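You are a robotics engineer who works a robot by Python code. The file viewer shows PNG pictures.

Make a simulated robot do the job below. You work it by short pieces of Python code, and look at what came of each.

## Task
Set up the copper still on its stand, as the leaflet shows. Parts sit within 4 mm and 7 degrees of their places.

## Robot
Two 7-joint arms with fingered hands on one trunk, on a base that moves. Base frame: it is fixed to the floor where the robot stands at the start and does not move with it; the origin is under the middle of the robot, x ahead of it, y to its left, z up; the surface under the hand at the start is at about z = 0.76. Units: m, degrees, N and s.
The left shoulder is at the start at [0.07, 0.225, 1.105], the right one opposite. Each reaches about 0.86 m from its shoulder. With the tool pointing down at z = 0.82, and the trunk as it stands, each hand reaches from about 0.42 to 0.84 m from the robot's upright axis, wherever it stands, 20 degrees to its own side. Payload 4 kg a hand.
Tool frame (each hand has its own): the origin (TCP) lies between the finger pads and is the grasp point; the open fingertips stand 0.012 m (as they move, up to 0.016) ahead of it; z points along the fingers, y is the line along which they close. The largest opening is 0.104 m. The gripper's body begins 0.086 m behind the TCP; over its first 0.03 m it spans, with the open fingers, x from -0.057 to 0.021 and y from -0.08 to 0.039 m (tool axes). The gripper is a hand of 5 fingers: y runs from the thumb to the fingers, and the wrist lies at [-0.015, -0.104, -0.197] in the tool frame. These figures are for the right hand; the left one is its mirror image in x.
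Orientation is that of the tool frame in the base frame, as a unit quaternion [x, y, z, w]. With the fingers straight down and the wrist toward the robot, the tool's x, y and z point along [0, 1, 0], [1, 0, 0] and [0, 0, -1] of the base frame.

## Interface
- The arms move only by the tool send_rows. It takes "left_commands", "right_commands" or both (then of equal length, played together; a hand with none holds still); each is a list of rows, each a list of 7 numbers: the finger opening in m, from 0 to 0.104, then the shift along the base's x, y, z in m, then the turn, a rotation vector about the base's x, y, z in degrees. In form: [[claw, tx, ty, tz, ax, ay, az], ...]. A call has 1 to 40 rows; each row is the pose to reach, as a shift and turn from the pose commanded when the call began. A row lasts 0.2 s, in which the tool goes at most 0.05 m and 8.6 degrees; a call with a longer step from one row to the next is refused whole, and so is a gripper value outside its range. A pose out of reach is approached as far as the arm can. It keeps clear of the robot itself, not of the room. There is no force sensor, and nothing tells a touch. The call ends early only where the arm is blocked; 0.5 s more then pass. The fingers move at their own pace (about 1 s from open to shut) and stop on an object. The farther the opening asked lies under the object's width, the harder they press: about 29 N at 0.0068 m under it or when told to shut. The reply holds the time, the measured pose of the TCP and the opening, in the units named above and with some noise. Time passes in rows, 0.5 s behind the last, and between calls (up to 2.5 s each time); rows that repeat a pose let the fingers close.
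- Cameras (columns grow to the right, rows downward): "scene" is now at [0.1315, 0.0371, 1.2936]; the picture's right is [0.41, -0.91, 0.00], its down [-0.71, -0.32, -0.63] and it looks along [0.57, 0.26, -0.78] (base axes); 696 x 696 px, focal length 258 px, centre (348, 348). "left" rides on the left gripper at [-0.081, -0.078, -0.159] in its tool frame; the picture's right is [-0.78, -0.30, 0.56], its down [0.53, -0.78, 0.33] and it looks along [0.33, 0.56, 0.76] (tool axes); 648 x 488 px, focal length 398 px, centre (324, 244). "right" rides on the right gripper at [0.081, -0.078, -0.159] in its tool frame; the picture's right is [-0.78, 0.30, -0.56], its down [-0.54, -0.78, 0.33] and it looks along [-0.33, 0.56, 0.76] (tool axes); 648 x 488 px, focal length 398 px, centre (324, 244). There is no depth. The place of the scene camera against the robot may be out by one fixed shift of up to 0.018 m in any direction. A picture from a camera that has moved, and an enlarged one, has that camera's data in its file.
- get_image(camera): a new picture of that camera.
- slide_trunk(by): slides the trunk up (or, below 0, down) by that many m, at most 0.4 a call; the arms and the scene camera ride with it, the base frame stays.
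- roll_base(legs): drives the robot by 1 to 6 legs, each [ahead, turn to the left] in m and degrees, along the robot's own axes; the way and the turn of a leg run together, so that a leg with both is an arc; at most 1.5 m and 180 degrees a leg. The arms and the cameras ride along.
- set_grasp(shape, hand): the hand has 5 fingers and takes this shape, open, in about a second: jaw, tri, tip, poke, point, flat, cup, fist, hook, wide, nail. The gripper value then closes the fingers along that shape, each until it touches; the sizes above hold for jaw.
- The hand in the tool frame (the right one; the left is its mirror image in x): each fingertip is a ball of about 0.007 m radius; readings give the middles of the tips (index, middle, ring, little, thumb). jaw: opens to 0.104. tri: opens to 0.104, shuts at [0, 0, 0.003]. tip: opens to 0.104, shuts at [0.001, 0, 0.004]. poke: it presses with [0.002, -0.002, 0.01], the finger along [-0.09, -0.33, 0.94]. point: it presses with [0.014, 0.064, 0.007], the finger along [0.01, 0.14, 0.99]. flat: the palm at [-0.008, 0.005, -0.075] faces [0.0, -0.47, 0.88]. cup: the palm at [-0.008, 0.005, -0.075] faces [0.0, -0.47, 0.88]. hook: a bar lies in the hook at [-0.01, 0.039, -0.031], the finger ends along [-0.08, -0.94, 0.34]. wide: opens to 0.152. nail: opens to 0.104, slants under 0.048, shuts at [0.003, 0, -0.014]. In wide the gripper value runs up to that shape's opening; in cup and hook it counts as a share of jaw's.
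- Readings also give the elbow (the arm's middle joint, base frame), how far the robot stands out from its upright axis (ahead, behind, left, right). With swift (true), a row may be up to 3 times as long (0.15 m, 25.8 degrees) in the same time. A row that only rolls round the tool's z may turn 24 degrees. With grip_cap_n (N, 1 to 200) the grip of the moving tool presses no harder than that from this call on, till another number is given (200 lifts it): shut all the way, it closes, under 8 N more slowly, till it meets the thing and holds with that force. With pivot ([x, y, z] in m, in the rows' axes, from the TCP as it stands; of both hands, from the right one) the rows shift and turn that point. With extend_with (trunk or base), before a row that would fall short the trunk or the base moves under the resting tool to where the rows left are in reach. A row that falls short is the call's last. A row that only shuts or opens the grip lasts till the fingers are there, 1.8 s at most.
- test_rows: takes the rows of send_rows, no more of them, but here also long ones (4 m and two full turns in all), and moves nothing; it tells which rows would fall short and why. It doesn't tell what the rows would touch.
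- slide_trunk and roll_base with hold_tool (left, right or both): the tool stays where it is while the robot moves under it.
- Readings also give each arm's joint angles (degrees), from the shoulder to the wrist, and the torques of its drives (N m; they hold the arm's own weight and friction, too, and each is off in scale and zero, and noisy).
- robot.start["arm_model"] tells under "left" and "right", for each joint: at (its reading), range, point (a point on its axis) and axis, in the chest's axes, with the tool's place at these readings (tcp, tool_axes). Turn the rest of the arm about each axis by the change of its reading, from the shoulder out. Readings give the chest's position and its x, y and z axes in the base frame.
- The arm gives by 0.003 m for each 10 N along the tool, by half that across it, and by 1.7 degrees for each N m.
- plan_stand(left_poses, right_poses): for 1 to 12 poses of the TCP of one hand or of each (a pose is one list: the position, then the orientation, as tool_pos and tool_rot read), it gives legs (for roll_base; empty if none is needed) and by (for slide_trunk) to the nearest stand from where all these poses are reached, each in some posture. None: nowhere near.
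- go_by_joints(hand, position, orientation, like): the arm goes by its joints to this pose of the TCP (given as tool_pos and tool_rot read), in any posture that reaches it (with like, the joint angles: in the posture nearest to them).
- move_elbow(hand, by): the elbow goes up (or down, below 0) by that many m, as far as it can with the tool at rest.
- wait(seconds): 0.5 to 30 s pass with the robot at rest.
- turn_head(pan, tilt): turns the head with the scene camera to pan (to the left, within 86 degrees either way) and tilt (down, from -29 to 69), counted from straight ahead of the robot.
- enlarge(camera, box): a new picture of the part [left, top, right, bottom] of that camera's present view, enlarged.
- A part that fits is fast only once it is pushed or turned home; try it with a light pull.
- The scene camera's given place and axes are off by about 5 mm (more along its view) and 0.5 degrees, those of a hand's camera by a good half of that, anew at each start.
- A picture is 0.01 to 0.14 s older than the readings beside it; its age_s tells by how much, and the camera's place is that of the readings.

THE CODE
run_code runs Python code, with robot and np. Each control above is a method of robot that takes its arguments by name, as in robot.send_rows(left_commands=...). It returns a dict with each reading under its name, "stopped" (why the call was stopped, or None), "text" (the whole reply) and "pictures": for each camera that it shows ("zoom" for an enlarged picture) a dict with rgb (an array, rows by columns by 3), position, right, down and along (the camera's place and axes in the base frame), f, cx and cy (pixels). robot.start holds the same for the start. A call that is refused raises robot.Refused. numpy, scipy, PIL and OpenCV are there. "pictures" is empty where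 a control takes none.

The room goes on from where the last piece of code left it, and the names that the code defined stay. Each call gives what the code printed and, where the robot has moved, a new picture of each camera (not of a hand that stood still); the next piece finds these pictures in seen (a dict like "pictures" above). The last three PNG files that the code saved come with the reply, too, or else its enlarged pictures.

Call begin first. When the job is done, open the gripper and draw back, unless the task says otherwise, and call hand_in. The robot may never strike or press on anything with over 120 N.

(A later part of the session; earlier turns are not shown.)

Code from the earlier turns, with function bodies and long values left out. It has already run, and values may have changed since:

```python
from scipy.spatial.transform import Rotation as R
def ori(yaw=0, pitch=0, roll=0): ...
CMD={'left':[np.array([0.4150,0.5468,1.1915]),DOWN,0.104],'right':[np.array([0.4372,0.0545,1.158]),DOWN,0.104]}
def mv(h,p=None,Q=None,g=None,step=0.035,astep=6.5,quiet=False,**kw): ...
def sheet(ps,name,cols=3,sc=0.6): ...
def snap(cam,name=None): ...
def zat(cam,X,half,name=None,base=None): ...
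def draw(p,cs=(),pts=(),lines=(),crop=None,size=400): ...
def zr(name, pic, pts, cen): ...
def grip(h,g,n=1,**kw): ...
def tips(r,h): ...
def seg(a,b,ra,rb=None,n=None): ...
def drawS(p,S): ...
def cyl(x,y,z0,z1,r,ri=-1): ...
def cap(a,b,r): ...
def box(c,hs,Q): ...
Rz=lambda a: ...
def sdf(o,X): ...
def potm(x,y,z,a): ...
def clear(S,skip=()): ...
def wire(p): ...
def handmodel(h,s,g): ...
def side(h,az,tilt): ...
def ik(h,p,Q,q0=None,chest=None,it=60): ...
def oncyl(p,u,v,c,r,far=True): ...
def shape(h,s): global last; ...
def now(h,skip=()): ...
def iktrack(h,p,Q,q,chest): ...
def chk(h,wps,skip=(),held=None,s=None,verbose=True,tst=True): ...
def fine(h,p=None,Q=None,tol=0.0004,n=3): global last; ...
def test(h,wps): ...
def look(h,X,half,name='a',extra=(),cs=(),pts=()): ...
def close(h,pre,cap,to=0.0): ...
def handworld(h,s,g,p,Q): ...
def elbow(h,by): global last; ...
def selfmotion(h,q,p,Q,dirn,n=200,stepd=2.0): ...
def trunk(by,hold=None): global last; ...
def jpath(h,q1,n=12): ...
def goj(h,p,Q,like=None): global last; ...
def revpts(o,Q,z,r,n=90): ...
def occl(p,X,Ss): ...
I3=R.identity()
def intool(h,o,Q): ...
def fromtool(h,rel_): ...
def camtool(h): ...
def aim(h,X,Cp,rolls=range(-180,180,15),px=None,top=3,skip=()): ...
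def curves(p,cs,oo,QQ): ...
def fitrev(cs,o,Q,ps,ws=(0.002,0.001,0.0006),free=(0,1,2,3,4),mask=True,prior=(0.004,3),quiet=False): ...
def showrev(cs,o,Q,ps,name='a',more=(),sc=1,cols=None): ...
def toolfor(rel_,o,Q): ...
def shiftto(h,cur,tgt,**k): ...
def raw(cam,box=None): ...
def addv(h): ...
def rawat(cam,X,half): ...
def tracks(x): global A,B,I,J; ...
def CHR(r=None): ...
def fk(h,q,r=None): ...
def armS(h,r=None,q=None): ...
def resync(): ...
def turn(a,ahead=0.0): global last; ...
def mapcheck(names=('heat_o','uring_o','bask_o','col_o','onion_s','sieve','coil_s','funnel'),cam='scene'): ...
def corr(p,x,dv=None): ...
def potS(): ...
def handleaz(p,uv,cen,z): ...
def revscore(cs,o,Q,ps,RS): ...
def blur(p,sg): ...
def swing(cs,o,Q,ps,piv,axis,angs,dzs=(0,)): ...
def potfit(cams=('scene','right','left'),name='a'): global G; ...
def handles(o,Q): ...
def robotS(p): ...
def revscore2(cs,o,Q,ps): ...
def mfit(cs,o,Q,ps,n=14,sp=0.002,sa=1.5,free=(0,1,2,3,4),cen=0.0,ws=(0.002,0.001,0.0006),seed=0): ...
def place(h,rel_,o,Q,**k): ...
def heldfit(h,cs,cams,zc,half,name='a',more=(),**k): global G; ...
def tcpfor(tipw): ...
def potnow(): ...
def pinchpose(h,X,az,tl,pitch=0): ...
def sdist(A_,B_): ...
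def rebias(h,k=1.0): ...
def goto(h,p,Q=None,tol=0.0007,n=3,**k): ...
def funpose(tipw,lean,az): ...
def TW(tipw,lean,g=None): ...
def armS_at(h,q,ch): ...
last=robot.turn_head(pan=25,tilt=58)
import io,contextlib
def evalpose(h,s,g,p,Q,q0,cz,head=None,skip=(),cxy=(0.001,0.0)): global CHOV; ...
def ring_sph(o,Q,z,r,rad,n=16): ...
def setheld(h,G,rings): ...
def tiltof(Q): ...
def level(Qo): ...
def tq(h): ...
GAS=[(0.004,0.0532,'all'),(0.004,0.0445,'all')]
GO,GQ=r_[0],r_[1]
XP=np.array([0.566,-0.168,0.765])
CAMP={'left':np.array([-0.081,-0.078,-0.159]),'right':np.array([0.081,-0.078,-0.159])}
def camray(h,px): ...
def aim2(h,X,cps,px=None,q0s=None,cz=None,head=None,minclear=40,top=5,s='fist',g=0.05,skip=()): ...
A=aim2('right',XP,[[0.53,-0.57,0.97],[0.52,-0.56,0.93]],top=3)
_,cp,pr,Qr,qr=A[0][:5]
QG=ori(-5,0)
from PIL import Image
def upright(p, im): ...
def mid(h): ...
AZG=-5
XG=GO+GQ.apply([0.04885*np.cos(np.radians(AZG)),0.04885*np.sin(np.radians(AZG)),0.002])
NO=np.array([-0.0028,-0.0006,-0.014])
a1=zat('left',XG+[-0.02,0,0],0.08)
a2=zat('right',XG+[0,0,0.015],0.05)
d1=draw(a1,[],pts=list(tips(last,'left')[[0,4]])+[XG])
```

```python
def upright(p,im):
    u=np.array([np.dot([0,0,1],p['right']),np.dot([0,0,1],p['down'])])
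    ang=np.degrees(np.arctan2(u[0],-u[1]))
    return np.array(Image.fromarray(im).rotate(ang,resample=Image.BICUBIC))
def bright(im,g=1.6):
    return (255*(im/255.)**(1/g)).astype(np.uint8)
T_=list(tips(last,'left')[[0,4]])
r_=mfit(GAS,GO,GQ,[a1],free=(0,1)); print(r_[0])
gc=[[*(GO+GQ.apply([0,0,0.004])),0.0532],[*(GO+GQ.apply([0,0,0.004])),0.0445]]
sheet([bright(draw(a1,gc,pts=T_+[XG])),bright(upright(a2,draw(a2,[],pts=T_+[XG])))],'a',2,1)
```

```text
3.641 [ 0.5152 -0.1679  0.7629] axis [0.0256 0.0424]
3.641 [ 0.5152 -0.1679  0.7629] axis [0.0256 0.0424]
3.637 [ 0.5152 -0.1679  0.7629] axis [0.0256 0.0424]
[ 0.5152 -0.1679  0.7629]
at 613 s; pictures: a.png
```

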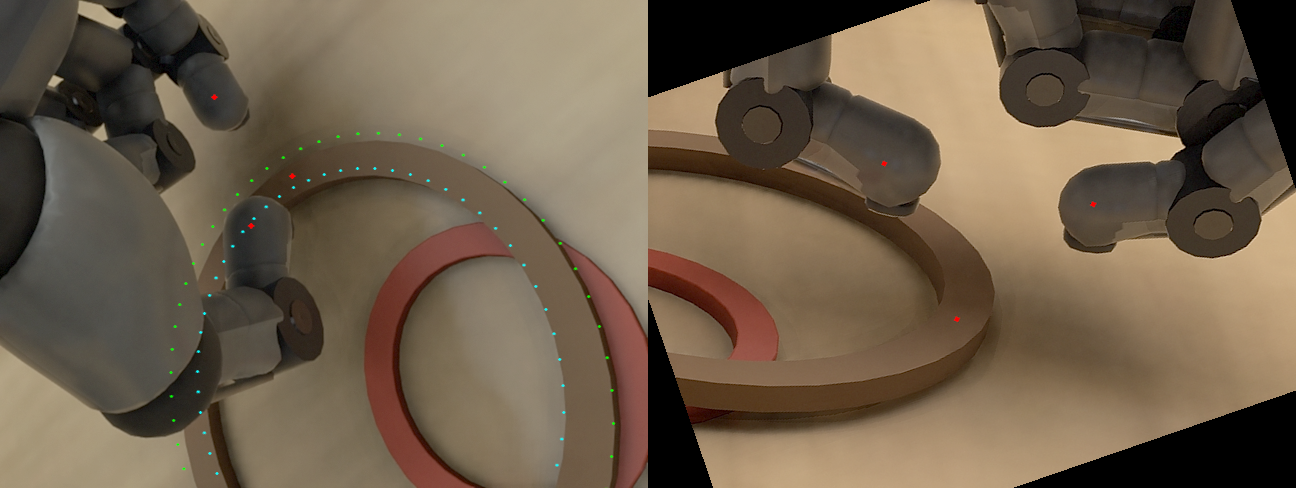

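```python
XG2=XG+[-0.001,0,0]
goto('left',np.r_[XG2[:2],0.773]-QG.apply(NO),QG,step=0.008)
print(mid('left'),np.round(tq('left'),1))
for z in [0.770,0.768,0.766]:
    mv('left',np.r_[XG2[:2],z]-QG.apply(NO),QG,step=0.003); print(z,mid('left'),np.round(tq('left'),1),last['left_fingertips'][0],last['left_fingertips'][4])
a1=zat('left',XG,0.04); a2=zat('right',XG+[0,0,0.008],0.035)
T_=list(tips(last,'left')[[0,4]])
sheet([bright(draw(a1,[],pts=T_+[XG])),bright(upright(a2,draw(a2,[],pts=T_+[XG])))],'a',2,1)
```

```text
left pos [ 0.5656 -0.1691  0.7605] err mm [-0.1  0.6  1.5] deg [0.08 0.08 0.13] gap 0.0199 q [50.3, 5.3, -82.1, 64.5, 14.5, -68.4, 83.3] trunk 1.2502 stop None
[ 0.565  -0.1714  0.7751] [15.6 -3.6  6.2  3.1 -0.6 -0.  -0. ]
left pos [ 0.5654 -0.1716  0.7563] err mm [-0.3 -1.9  0.3] deg [0.08 0.08 0.13] gap 0.0199 q [50.1, 4.9, -82.1, 63.5, 14.4, -67.8, 83.2] trunk 1.2502 stop None
0.77 [ 0.5648 -0.1739  0.7709] [15.  -4.3  5.6  3.2 -0.7  0.1  0. ] [-0.0028, 0.0168, -0.0145] [-0.0018, -0.0176, -0.0148]
left pos [ 0.5659 -0.1711  0.7548] err mm [ 0.2 -1.4  0.8] deg [0.08 0.08 0.13] gap 0.0199 q [50.0, 4.8, -82.1, 63.2, 14.2, -67.5, 83.3] trunk 1.2502 stop None
0.768 [ 0.5653 -0.1734  0.7694] [15.3 -3.3  5.9  3.  -0.7  0.1  0. ] [-0.0028, 0.0168, -0.0145] [-0.0018, -0.0176, -0.0148]
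left pos [ 0.5666 -0.1703  0.7523] err mm [ 0.9 -0.6  0.3] deg [0.08 0.08 0.13] gap 0.0202 q [49.9, 4.6, -82.1, 62.8, 14.1, -67.2, 83.3] trunk 1.2502 stop None
0.766 [ 0.566  -0.1726  0.7669] [14.6 -4.6  5.6  2.8 -0.7  0.1 -0. ] [-0.0028, 0.0168, -0.0145] [-0.0018, -0.0176, -0.0148]
at 618 s; pictures: scene, left, a.png
```

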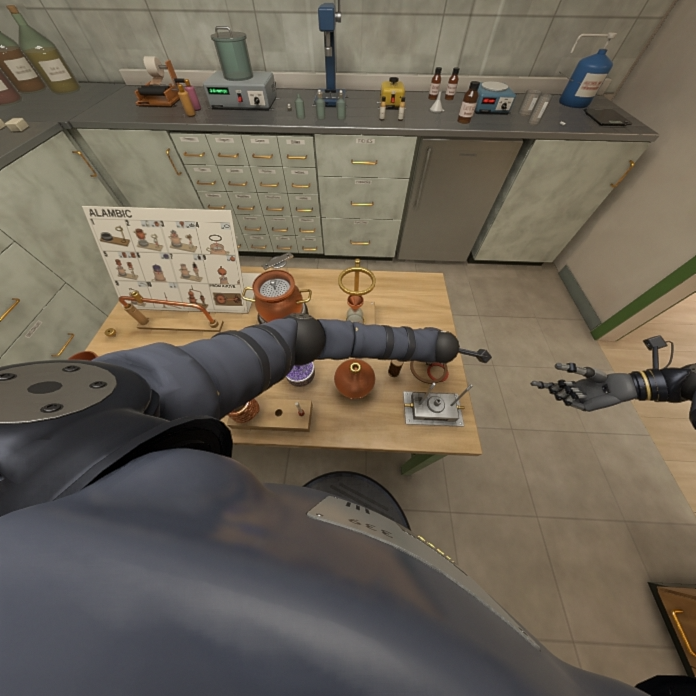

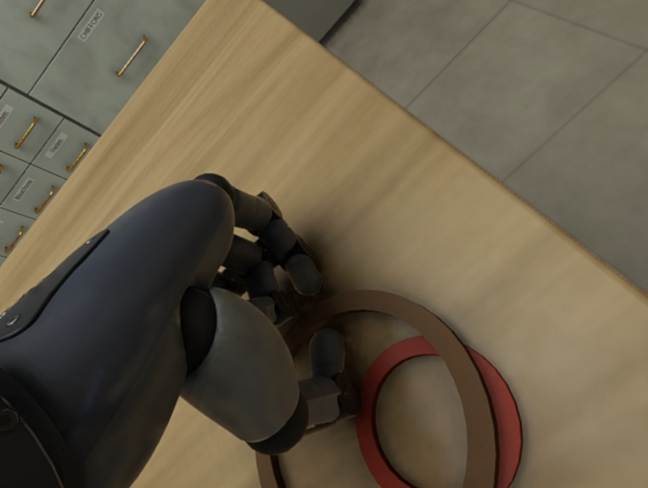

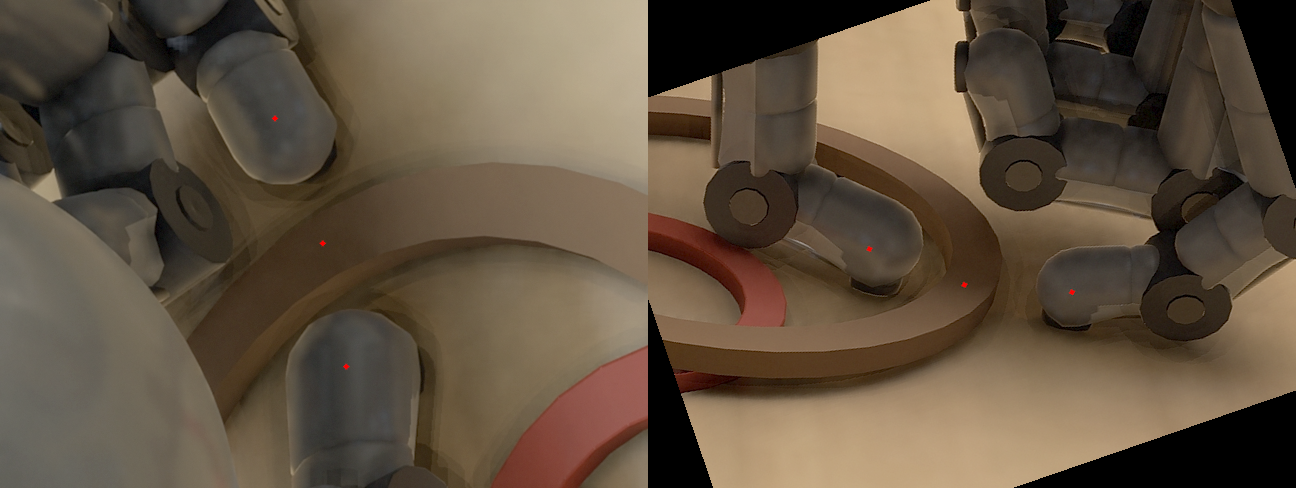

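```python
mv('left',np.r_[XG2[:2],0.7645]-QG.apply(NO),QG,step=0.003); print(mid('left'),np.round(tq('left'),1),last['left_fingertips'][0],last['left_fingertips'][4])
grip('left',0.0,n=3,grip_cap_n=5)
print(mid('left'),np.round(tq('left'),1),last['left_fingertips'][0],last['left_fingertips'][4],last['left_finger_gap'])
a1=zat('left',XG,0.05); a2=zat('right',XG+[-0.04,0,0.008],0.075)
sheet([bright(draw(a1,[])),bright(upright(a2,draw(a2,[])))],'a',2,1)
```

```text
left pos [ 0.5669 -0.1701  0.7522] err mm [ 1.2 -0.4  1.7] deg [-0.   -0.    0.22] gap 0.0198 q [49.8, 4.7, -82.1, 62.8, 14.0, -67.1, 83.4] trunk 1.2503 stop None
[ 0.5657 -0.1725  0.7666] [12.7 -3.7  4.6  2.3 -0.3 -0.2 -0. ] [-0.0031, 0.0156, -0.014] [-0.0018, -0.0176, -0.0148]
[ 0.5652 -0.1735  0.7667] [11.9 -3.4  3.9  2.8  0.2 -0.1 -0.1] [-0.0037, 0.0081, -0.0131] [-0.0021, -0.0108, -0.0134] 0.0043
at 619 s; pictures: scene, left, a.png
```

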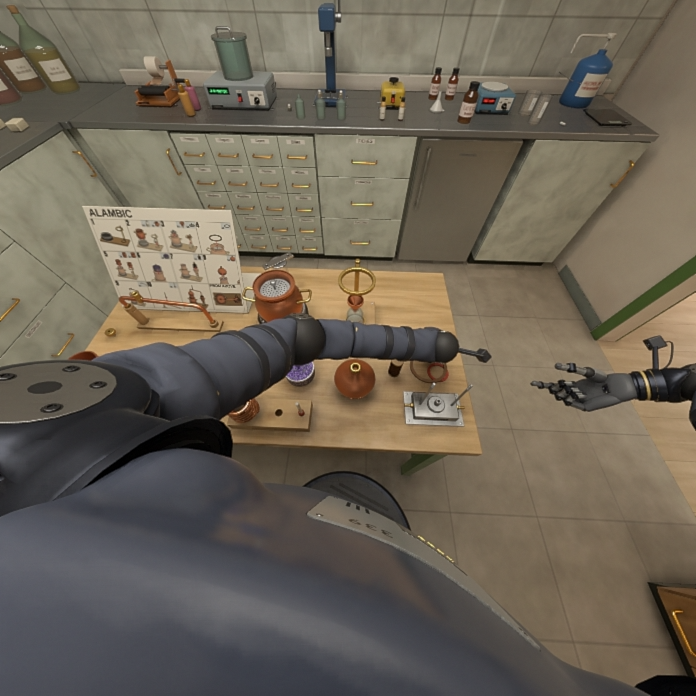

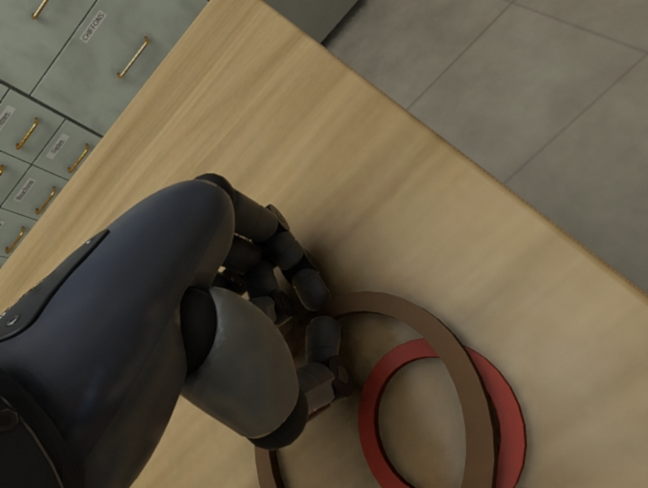

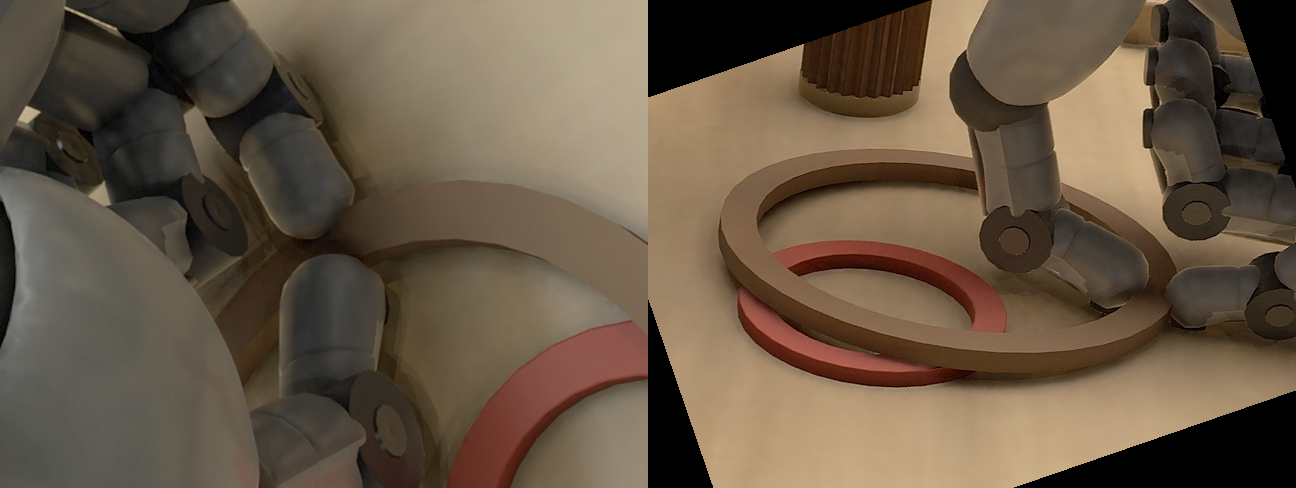

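```python
mv('left',CMD['left'][0]+[0,0,0.018],QG,step=0.006)
print(mid('left'),last['left_fingertips'][0],last['left_fingertips'][4],last['left_finger_gap'])
a1=zat('left',XG+[-0.04,0,0.015],0.08); a2=zat('right',XG+[-0.04,0,0.015],0.075)
sheet([bright(draw(a1,[])),bright(upright(a2,draw(a2,[])))],'a',2,1)
```

```text
left pos [ 0.5654 -0.1695  0.7682] err mm [-0.3  0.2 -0.3] deg [0.08 0.08 0.22] gap 0.0023 q [51.3, 5.8, -82.5, 66.0, 15.6, -69.6, 83.4] trunk 1.2504 stop None
[ 0.5629 -0.1732  0.7819] [-0.0039, 0.007, -0.0132] [-0.0038, -0.0114, -0.0143] 0.0023
at 621 s; pictures: scene, left, a.png
```

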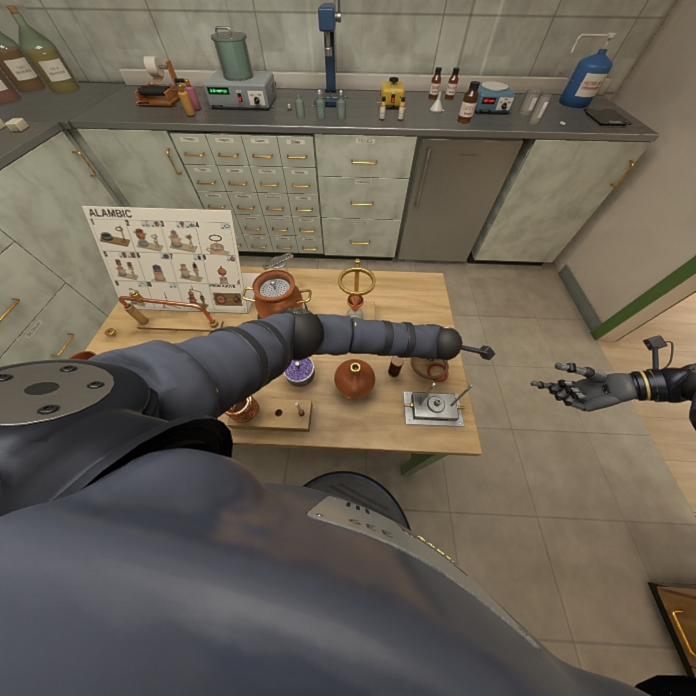

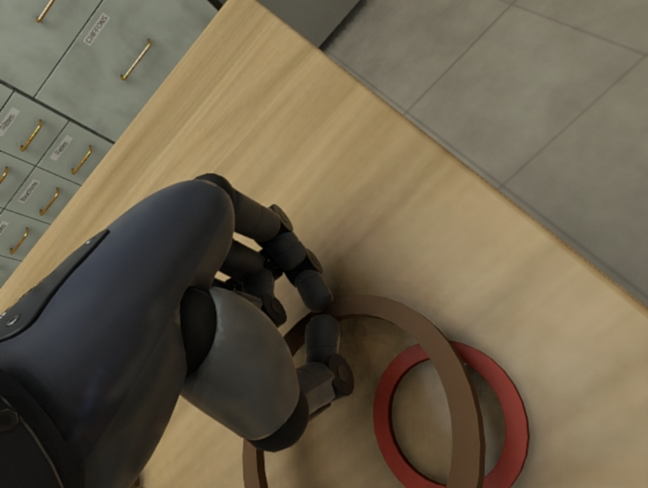

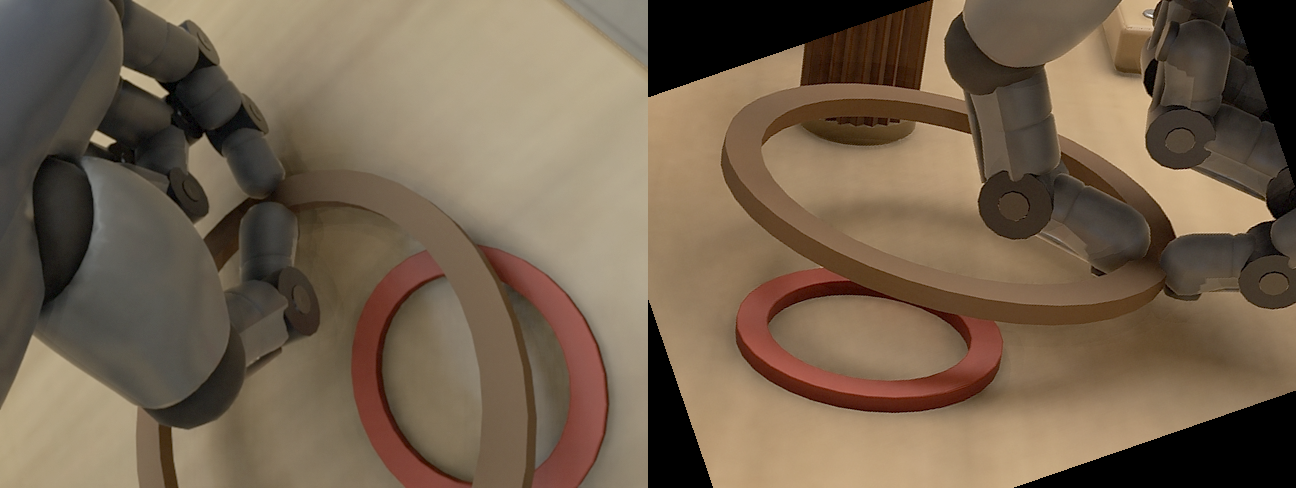

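```python
GAS2=[(0.004,0.0532,'all'),(0.004,0.0445,'all'),(0.0,0.0532,'near'),(0.0,0.0445,'far')]
Q0_=R.from_rotvec(np.radians(10)*np.array([0,1,0]))
G=intool('left',np.array([0.516,-0.168,0.785]),Q0_)
out=heldfit('left',GAS2,['left','right','scene'],0.0,0.075,sp=0.003,sa=4,n=24)
o,Qo=fromtool('left',G); print(o,tiltof(Qo))
last=robot.wait(seconds=2)
out=heldfit('left',GAS2,['left','right','scene'],0.0,0.075)
o,Qo=fromtool('left',G); print(o,tiltof(Qo),last['left_finger_gap'],last['left_fingertips'][0],last['left_fingertips'][4])
```

```text
3.279 [ 0.5146 -0.1643  0.7849] axis [0.177  0.0278]
3.169 [ 0.5167 -0.1657  0.7833] axis [ 0.1669 -0.0277]
3.03 [ 0.5127 -0.1636  0.787 ] axis [ 0.1931 -0.0142]
[ 0.5146 -0.1643  0.7849] [10.2  1.6]
1.631 [ 0.5145 -0.1619  0.7875] axis [0.103  0.0061]
1.629 [ 0.5145 -0.168   0.7844] axis [0.1589 0.0292]
1.618 [ 0.5149 -0.1659  0.785 ] axis [0.2041 0.0015]
[ 0.5145 -0.1619  0.7875] [5.9 0.4] 0.0017 [-0.0039, 0.007, -0.0132] [-0.001, -0.0104, -0.0155]
at 623 s; pictures: scene, a.png
```

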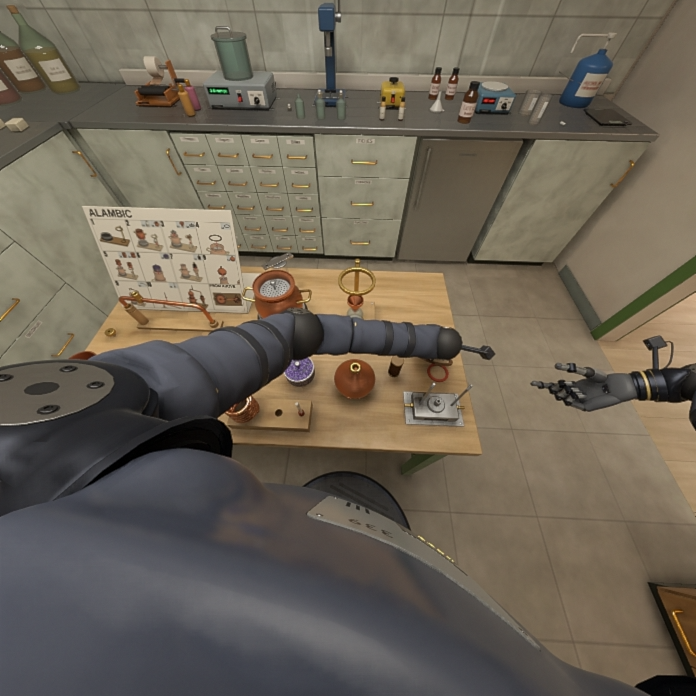

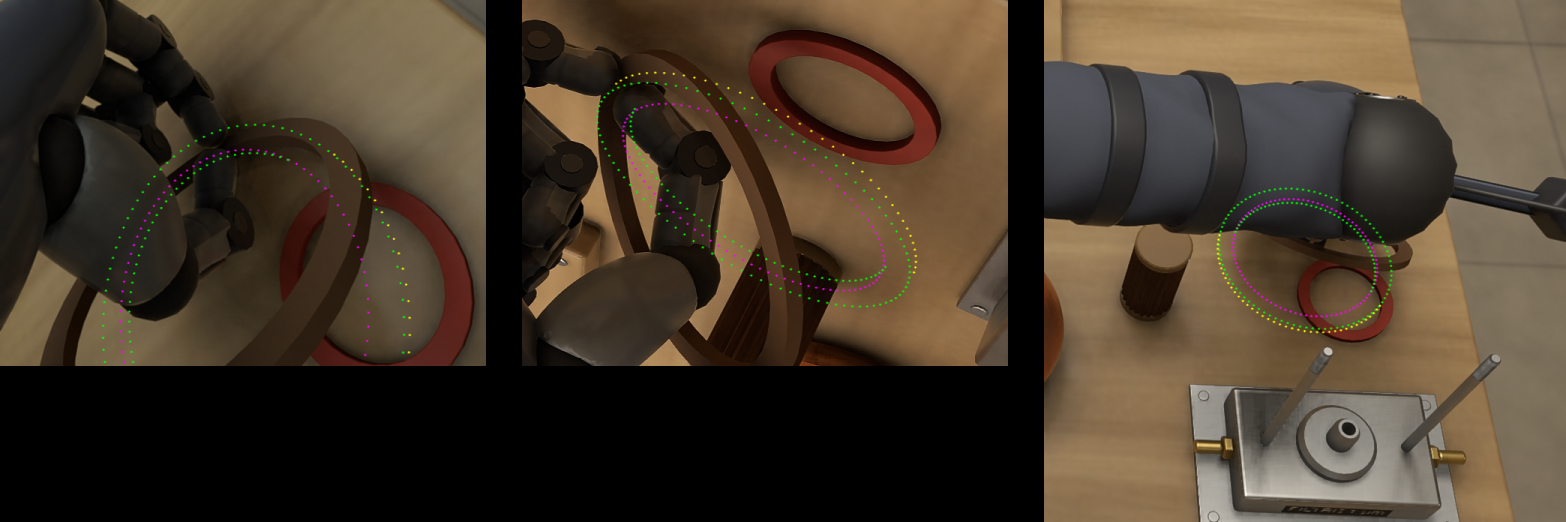

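```python
a1=snap('left'); a2=zat('right',[0.53,-0.168,0.82],0.09)
last=robot.wait(seconds=1.5)
a3=zat('right',[0.53,-0.168,0.82],0.09)
print(last['left_finger_gap'],last['left_fingertips'][0],last['left_fingertips'][4])
sheet([bright(a1['rgb']),bright(upright(a2,a2['rgb'])),bright(upright(a3,a3['rgb']))],'a',3,0.8)
```

```text
0.0012 [-0.0039, 0.007, -0.0132] [-0.0026, -0.0101, -0.0149]
at 624 s; pictures: scene, a.png
```

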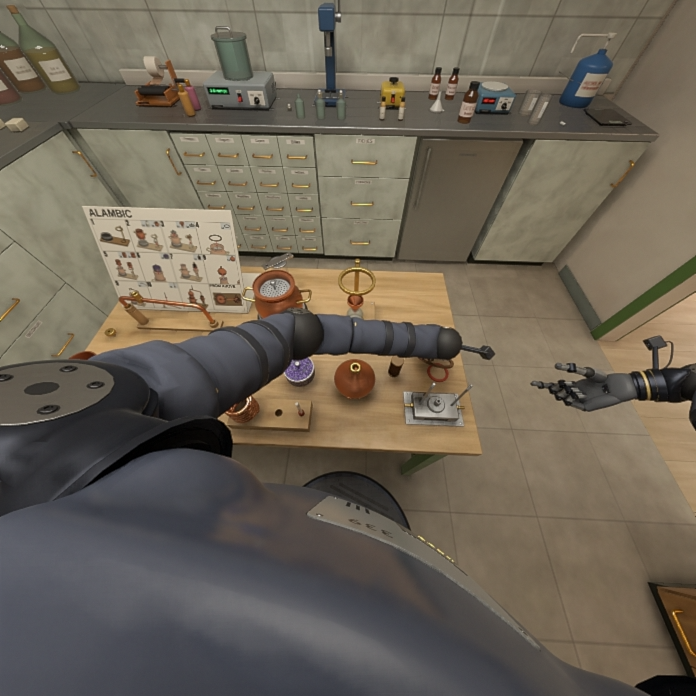

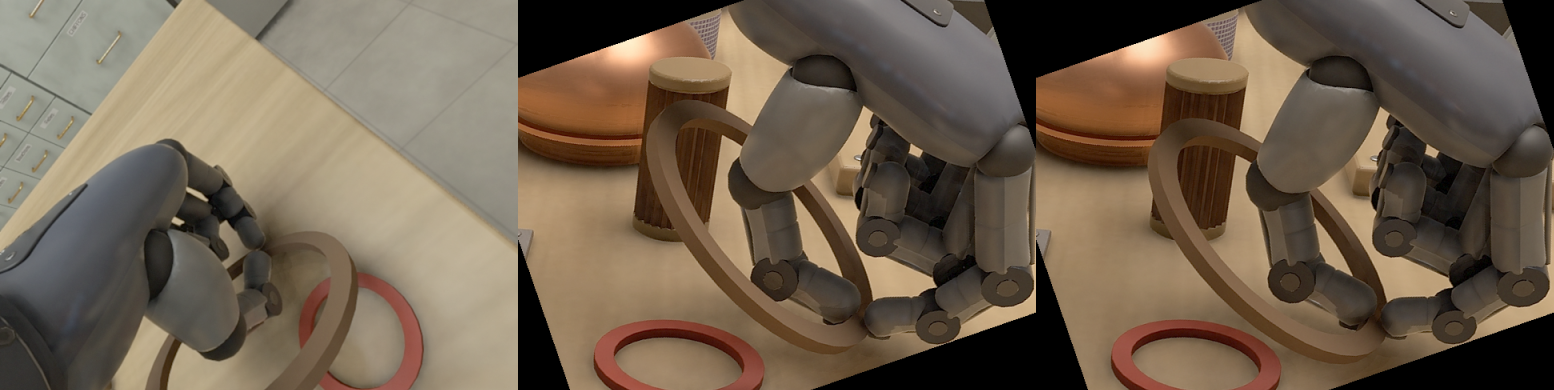

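```python
a1=zat('right',[0.53,-0.168,0.80],0.08)
mv('left',CMD['left'][0]+[0.002,0,-0.009],QG,step=0.005)
grip('left',0.0,n=5,grip_cap_n=1)
a2=zat('right',[0.53,-0.168,0.80],0.08)
print(last['left_finger_gap'],mid('left'))
sheet([bright(upright(a1,a1['rgb'])),bright(upright(a2,a2['rgb']))],'a',2,1)
```

```text
left pos [ 0.5681 -0.172   0.7612] err mm [ 0.4 -2.3  1.7] deg [0.08 0.08 0.22] gap 0.0012 q [50.9, 5.1, -82.5, 63.8, 15.2, -67.9, 83.3] trunk 1.2504 stop None
0.0021 [ 0.5659 -0.1754  0.7749]
at 627 s; pictures: scene, left, a.png
```

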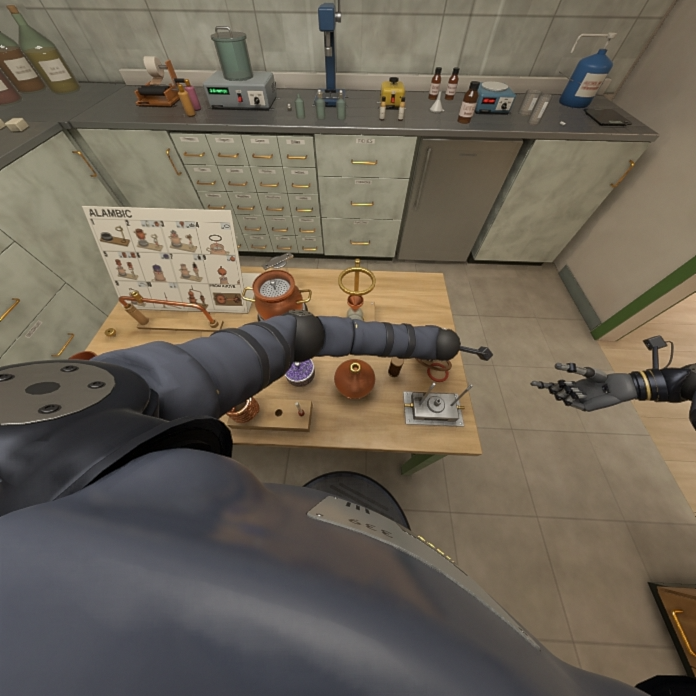

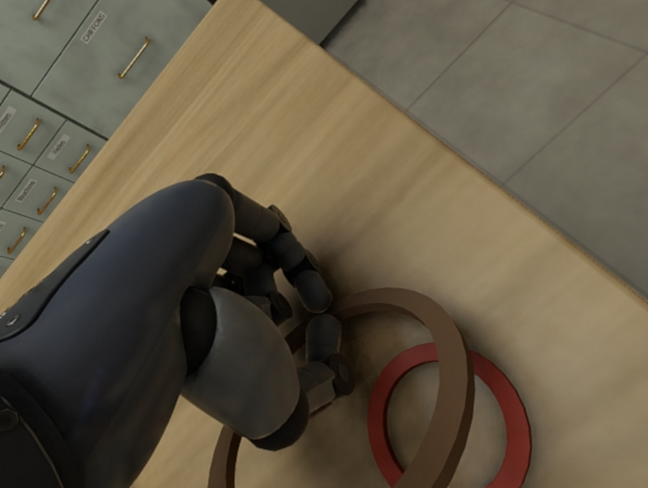

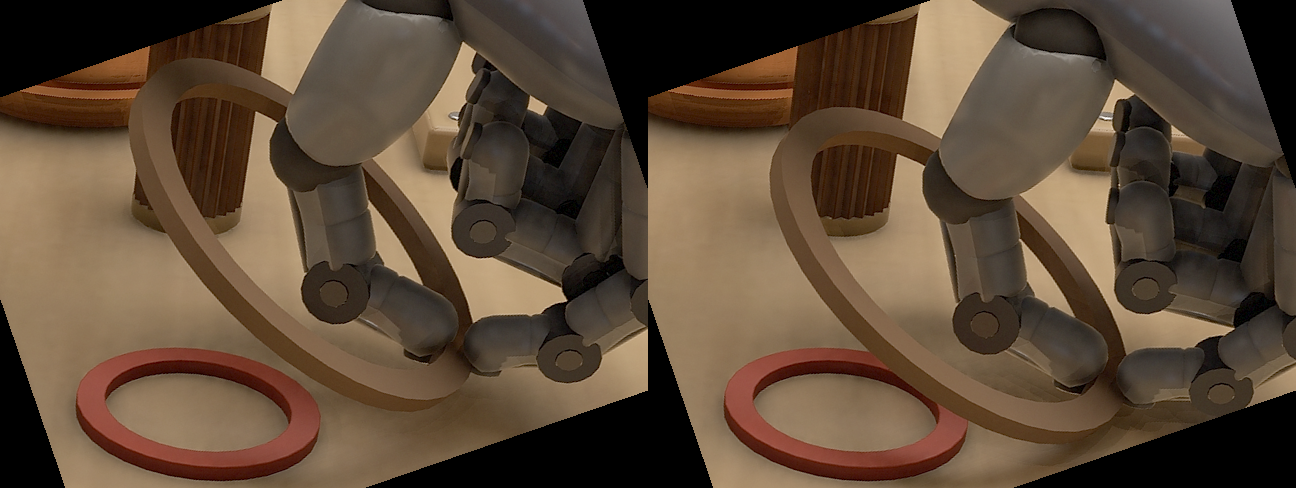

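```python
mv('left',CMD['left'][0]+[0,0,-0.004],QG,step=0.003)
rows=[[g_,0,0,0,0,0,0] for g_ in (0.004,0.006,0.008,0.012,0.018)]
for g_ in (0.005,0.009,0.018):
    grip('left',g_,n=1)
    print(last['left_finger_gap'])
mv('left',CMD['left'][0]+[0,0,0.04],QG,step=0.01)
a1=zat('left',[0.517,-0.168,0.765],0.085); a2=zat('right',[0.517,-0.168,0.765],0.075)
r_=mfit(GAS,GO,GQ,[a1,a2],sp=0.004,n=24)
showrev(GAS,r_[0],r_[1],[a1,a2],'a')
```

```text
left pos [ 0.5671 -0.1696  0.7562] err mm [-0.6  0.1  0.7] deg [0.08 0.08 0.22] gap 0.0027 q [50.4, 5.0, -82.6, 63.3, 14.8, -67.4, 83.5] trunk 1.2504 stop None
0.0027
0.0096
0.0187
left pos [ 0.5675 -0.1711  0.7946] err mm [-0.2 -1.4 -0.9] deg [0.08 0.08 0.22] gap 0.0187 q [53.2, 7.2, -81.8, 70.2, 17.4, -72.9, 82.7] trunk 1.2505 stop None
4.119 [ 0.5194 -0.1644  0.7645] axis [0.0171 0.0478]
4.095 [ 0.5194 -0.1642  0.7644] axis [0.017  0.0473]
3.997 [ 0.5193 -0.1613  0.7629] axis [0.0173 0.0425]
at 632 s; pictures: scene, left, a.png
```

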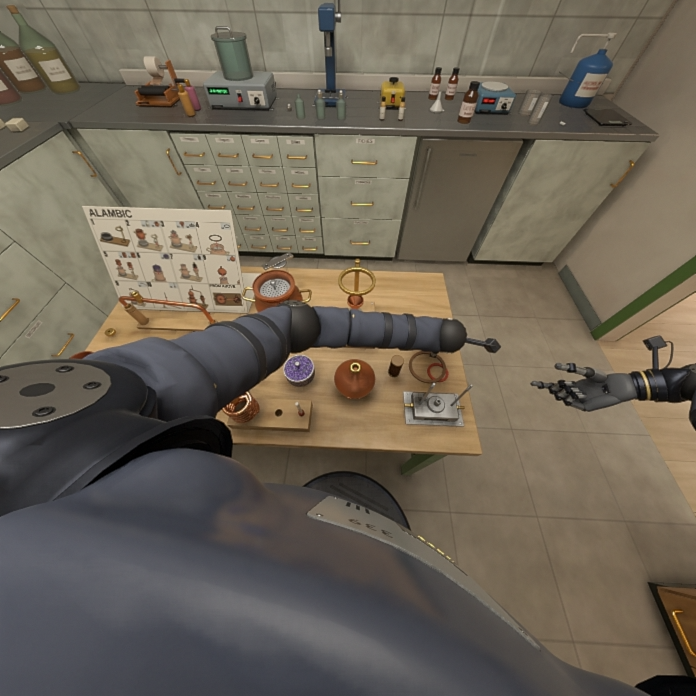

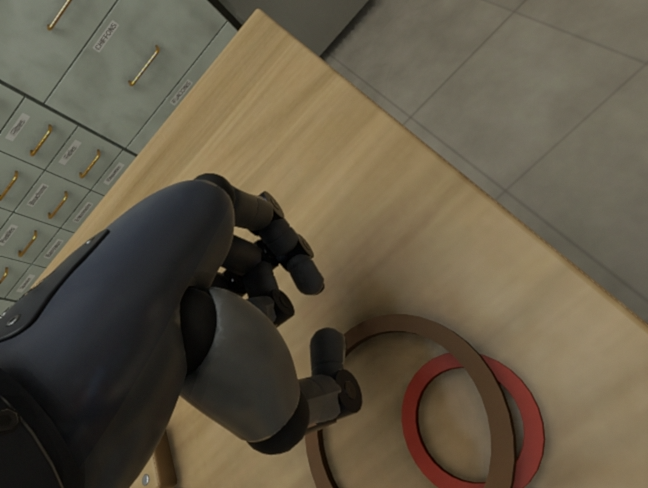

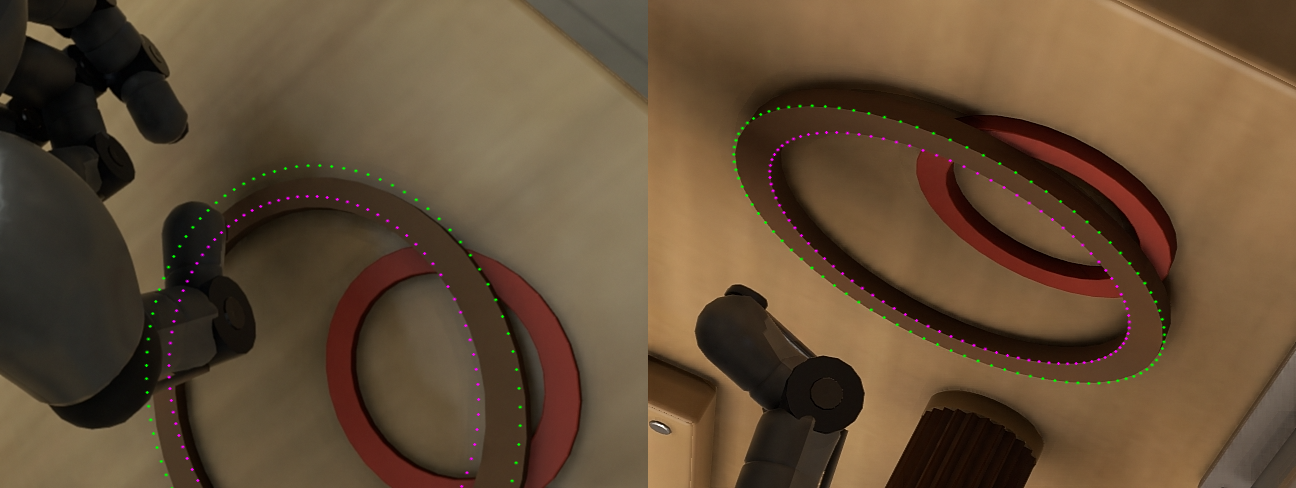

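```python
mv('left',[0.585,-0.13,0.88],ori(-30,0),g=0.03,step=0.025)
shape('left','tip'); grip('left',0.016)
print(last['left_fingertips'],last['left_finger_gap'])
a1=zat('left',[0.514,-0.172,0.765],0.085); a2=zat('right',[0.514,-0.172,0.765],0.075); a3=zat('scene',[0.514,-0.172,0.765],0.075)
GAS=[(0.005,0.0532,'all'),(0.005,0.0445,'all')]
Qi=R.from_rotvec([-0.044,0.02,0])
RED=[(0.004,0.0305,'all'),(0.004,0.023,'all')]
outs=[]
for p in (a1,a2,a3):
    with contextlib.redirect_stdout(io.StringIO()):
        r_=mfit(GAS,np.array([0.518,-0.164,0.7625]),Qi,[p],free=(0,1),sp=0.003,n=20)
        r2=mfit(RED,np.array([0.5,-0.192,0.760]),I3,[p],free=(0,1),sp=0.003,n=20)
    print(r_[0],r2[0])
    cs=[[*(r2[0]+[0,0,0.004]),0.0305],[*(r2[0]+[0,0,0.004]),0.023]]
    a=np.radians(np.arange(0,360,6)); pts=[r_[0]+Qi.apply([rr*np.cos(t),rr*np.sin(t),0.005]) for t in a for rr in (0.0532,0.0445)]
    outs.append(bright(draw(p,cs,pts=pts),1.3))
sheet(outs,'a',3,0.8)
```

```text
left pos [ 0.5871 -0.1294  0.8799] err mm [ 2.1  0.6 -0.1] deg [ 0.11 -0.2   0.1 ] gap 0.0294 q [61.3, 23.4, -80.2, 87.7, 33.6, -63.7, 56.3] trunk 1.2504 stop None
[[0.0001, 0.0148, 0.0044], [0.0077, -0.0038, -0.0476], [0.0252, -0.0075, -0.0561], [0.0366, -0.0085, -0.0622], [-0.0001, -0.0154, 0.003]] 0.0146
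[ 0.5175 -0.1647  0.7625] [ 0.5036 -0.1947  0.76  ]
[ 0.5193 -0.1625  0.7625] [ 0.5062 -0.1931  0.76  ]
[ 0.5176 -0.1642  0.7625] [ 0.5036 -0.1948  0.76  ]
at 637 s; pictures: scene, left, a.png
```

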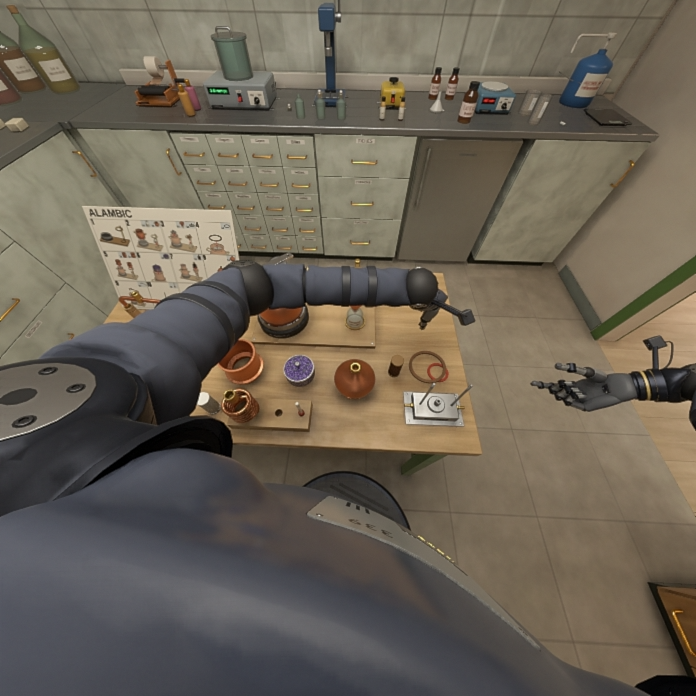

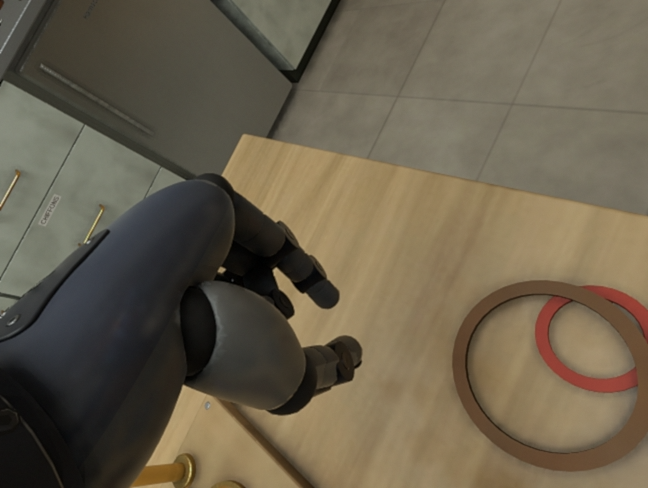

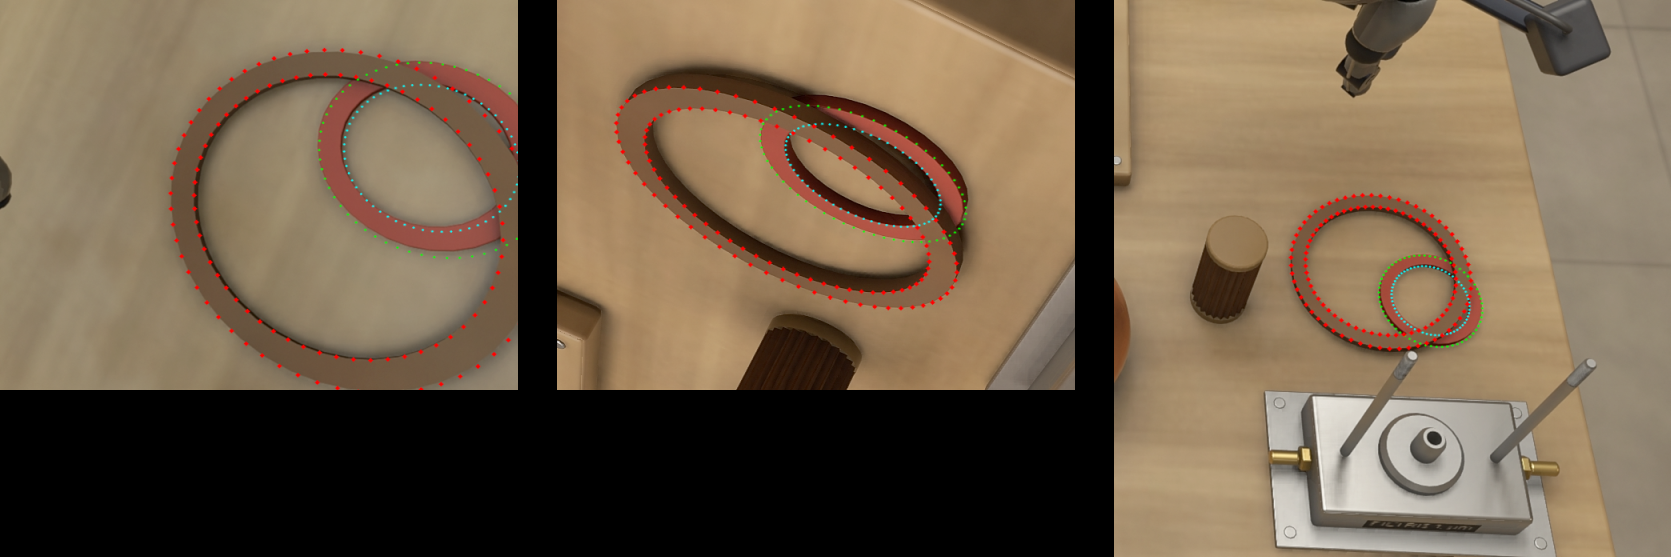

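```python
GO=np.array([0.5176,-0.1645,0.7625]); GQ=Qi
AZG=-46
XG=GO+GQ.apply([0.04885*np.cos(np.radians(AZG)),0.04885*np.sin(np.radians(AZG)),0.0025]); print(XG)
for tl in [0,-10,-20]:
    pg,Qg=pinchpose('left',np.r_[XG[:2],0.767],AZG-90,tl)
    print(tl); chk('left',[(pg+[0,0,0.05],Qg,0.016),(pg,Qg,0.016)],skip=['table'])
```

```text
[ 0.5516 -0.1995  0.7659]
0
[ 0.552 -0.2    0.82 ] hand [(49, 'fixture'), (79, 'brown'), (109, 'uring')] arm [(93, 'fixture')] held [] ik 0.0 [ 59  14 -85  75  36 -50  43]
[ 0.552 -0.2    0.77 ] hand [(9, 'fixture'), (60, 'brown'), (131, 'onion')] arm [(64, 'fixture')] held [] ik 0.0 [ 55  11 -87  67  34 -44  43]
every row is in reach
-10
[ 0.551 -0.2    0.82 ] hand [(23, 'fixture'), (79, 'brown'), (113, 'uring')] arm [(74, 'fixture')] held [] ik 0.0 [ 60  10 -89  76  28 -57  47]
[ 0.551 -0.2    0.77 ] hand [(-24, 'fixture'), (68, 'brown'), (140, 'onion')] arm [(39, 'fixture')] held [] ik 0.0 [ 56   8 -90  68  24 -51  48]
every row is in reach
-20
[ 0.551 -0.2    0.82 ] hand [(4, 'fixture'), (79, 'brown'), (117, 'uring')] arm [(57, 'fixture')] held [] ik 0.0 [ 61   6 -93  74  21 -65  49]
[ 0.551 -0.2    0.77 ] hand [(-17, 'fixture'), (77, 'brown'), (147, 'onion')] arm [(18, 'fixture')] held [] ik 0.0 [ 57   4 -95  66  17 -58  51]
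every row is in reach
at 637 s; pictures: scene
```

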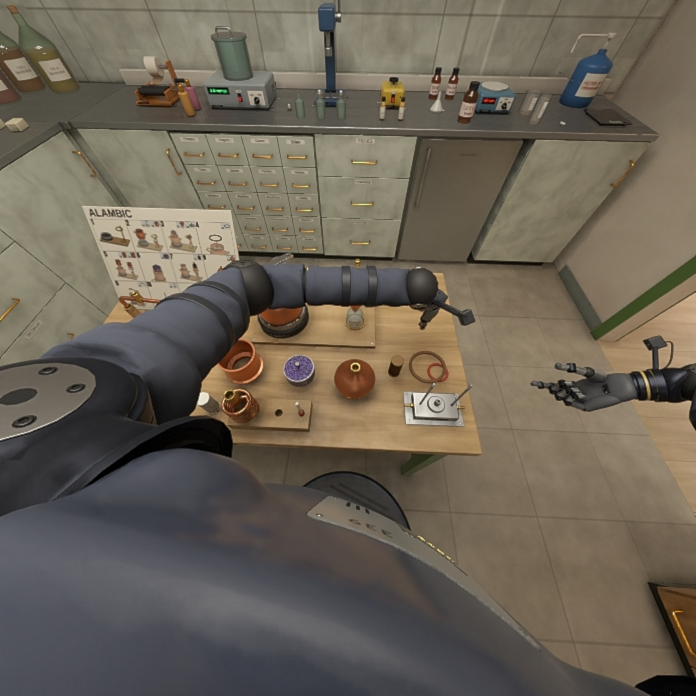

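```python
for tl in [10,18,25]:
    pg,Qg=pinchpose('left',np.r_[XG[:2],0.767],AZG-90,tl)
    print(tl); chk('left',[(pg+[0,0,0.05],Qg,0.016),(pg,Qg,0.016)],skip=['table'],tst=False)
    S=handworld('left','tip',0.016,pg,Qg); k=np.argsort(S[:,2]-S[:,3])[:8]; print(np.round((S[k,2]-S[k,3]-0.76)*1000))
```

```text
10
[ 0.552 -0.199  0.82 ] hand [(76, 'fixture'), (79, 'brown'), (105, 'uring')] arm [(90, 'uring')] held [] ik 0.0 [ 57  16 -82  73  48 -43  37]
[ 0.552 -0.199  0.77 ] hand [(43, 'fixture'), (54, 'brown'), (101, 'uring')] arm [(78, 'uring')] held [] ik 0.0 [ 54  13 -84  65  47 -36  34]
[-0. -0.  4.  5.  8.  8. 10. 14.]
18
[ 0.552 -0.199  0.82 ] hand [(79, 'brown'), (83, 'uring'), (90, 'fixture')] arm [(70, 'uring')] held [] ik 0.0 [ 56  17 -80  70  60 -38  29]
[ 0.552 -0.199  0.77 ] hand [(50, 'brown'), (59, 'fixture'), (74, 'uring')] arm [(58, 'uring')] held [] ik 0.0 [ 53  14 -82  61  62 -32  23]
[-0. -0.  4.  5.  8.  8. 10. 13.]
25
[ 0.553 -0.199  0.82 ] hand [(59, 'uring'), (78, 'brown'), (94, 'fixture')] arm [(51, 'uring')] held [] ik 0.0 [ 55  18 -78  67  72 -35  19]
[ 0.553 -0.199  0.77 ] hand [(47, 'brown'), (53, 'uring'), (74, 'fixture')] arm [(41, 'uring')] held [] ik 0.0 [ 51  14 -78  57  78 -31   9]
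[-0. -0.  4.  5.  8.  8.  9. 13.]
at 637 s; pictures: none, as the robot has not moved
```

```python
pg,Qg=pinchpose('left',np.r_[XG[:2],0.767],AZG-90,12)
mv('left',pg+[0,0,0.06],Qg,g=0.018,quiet=True)
goto('left',pg+[0,0,0.012],Qg,step=0.015)
T_=list(tips(last,'left')[[0,4]]); print(T_,mid('left'))
a1=zat('left',XG+[0,0,0.005],0.04); a2=zat('right',XG+[0,0,0.008],0.035)
a=np.radians(np.arange(-120,30,6)); gp=[GO+GQ.apply([rr*np.cos(t),rr*np.sin(t),0.005]) for t in a for rr in (0.0532,0.0445)]
sheet([bright(draw(a1,[],pts=T_+gp)),bright(upright(a2,draw(a2,[],pts=T_+gp)))],'a',2,1)
```

```text
left pos [ 0.5508 -0.199   0.784 ] err mm [-1.2  0.1  2.1] deg [0.24 0.12 0.18] gap 0.0148 q [54.1, 14.1, -82.1, 66.6, 49.5, -37.4, 33.0] trunk 1.25 stop None
[array([ 0.5611, -0.2105,  0.7801]), array([ 0.5395, -0.1884,  0.7812])] [ 0.5503 -0.1995  0.7806]
at 642 s; pictures: scene, left, a.png
```

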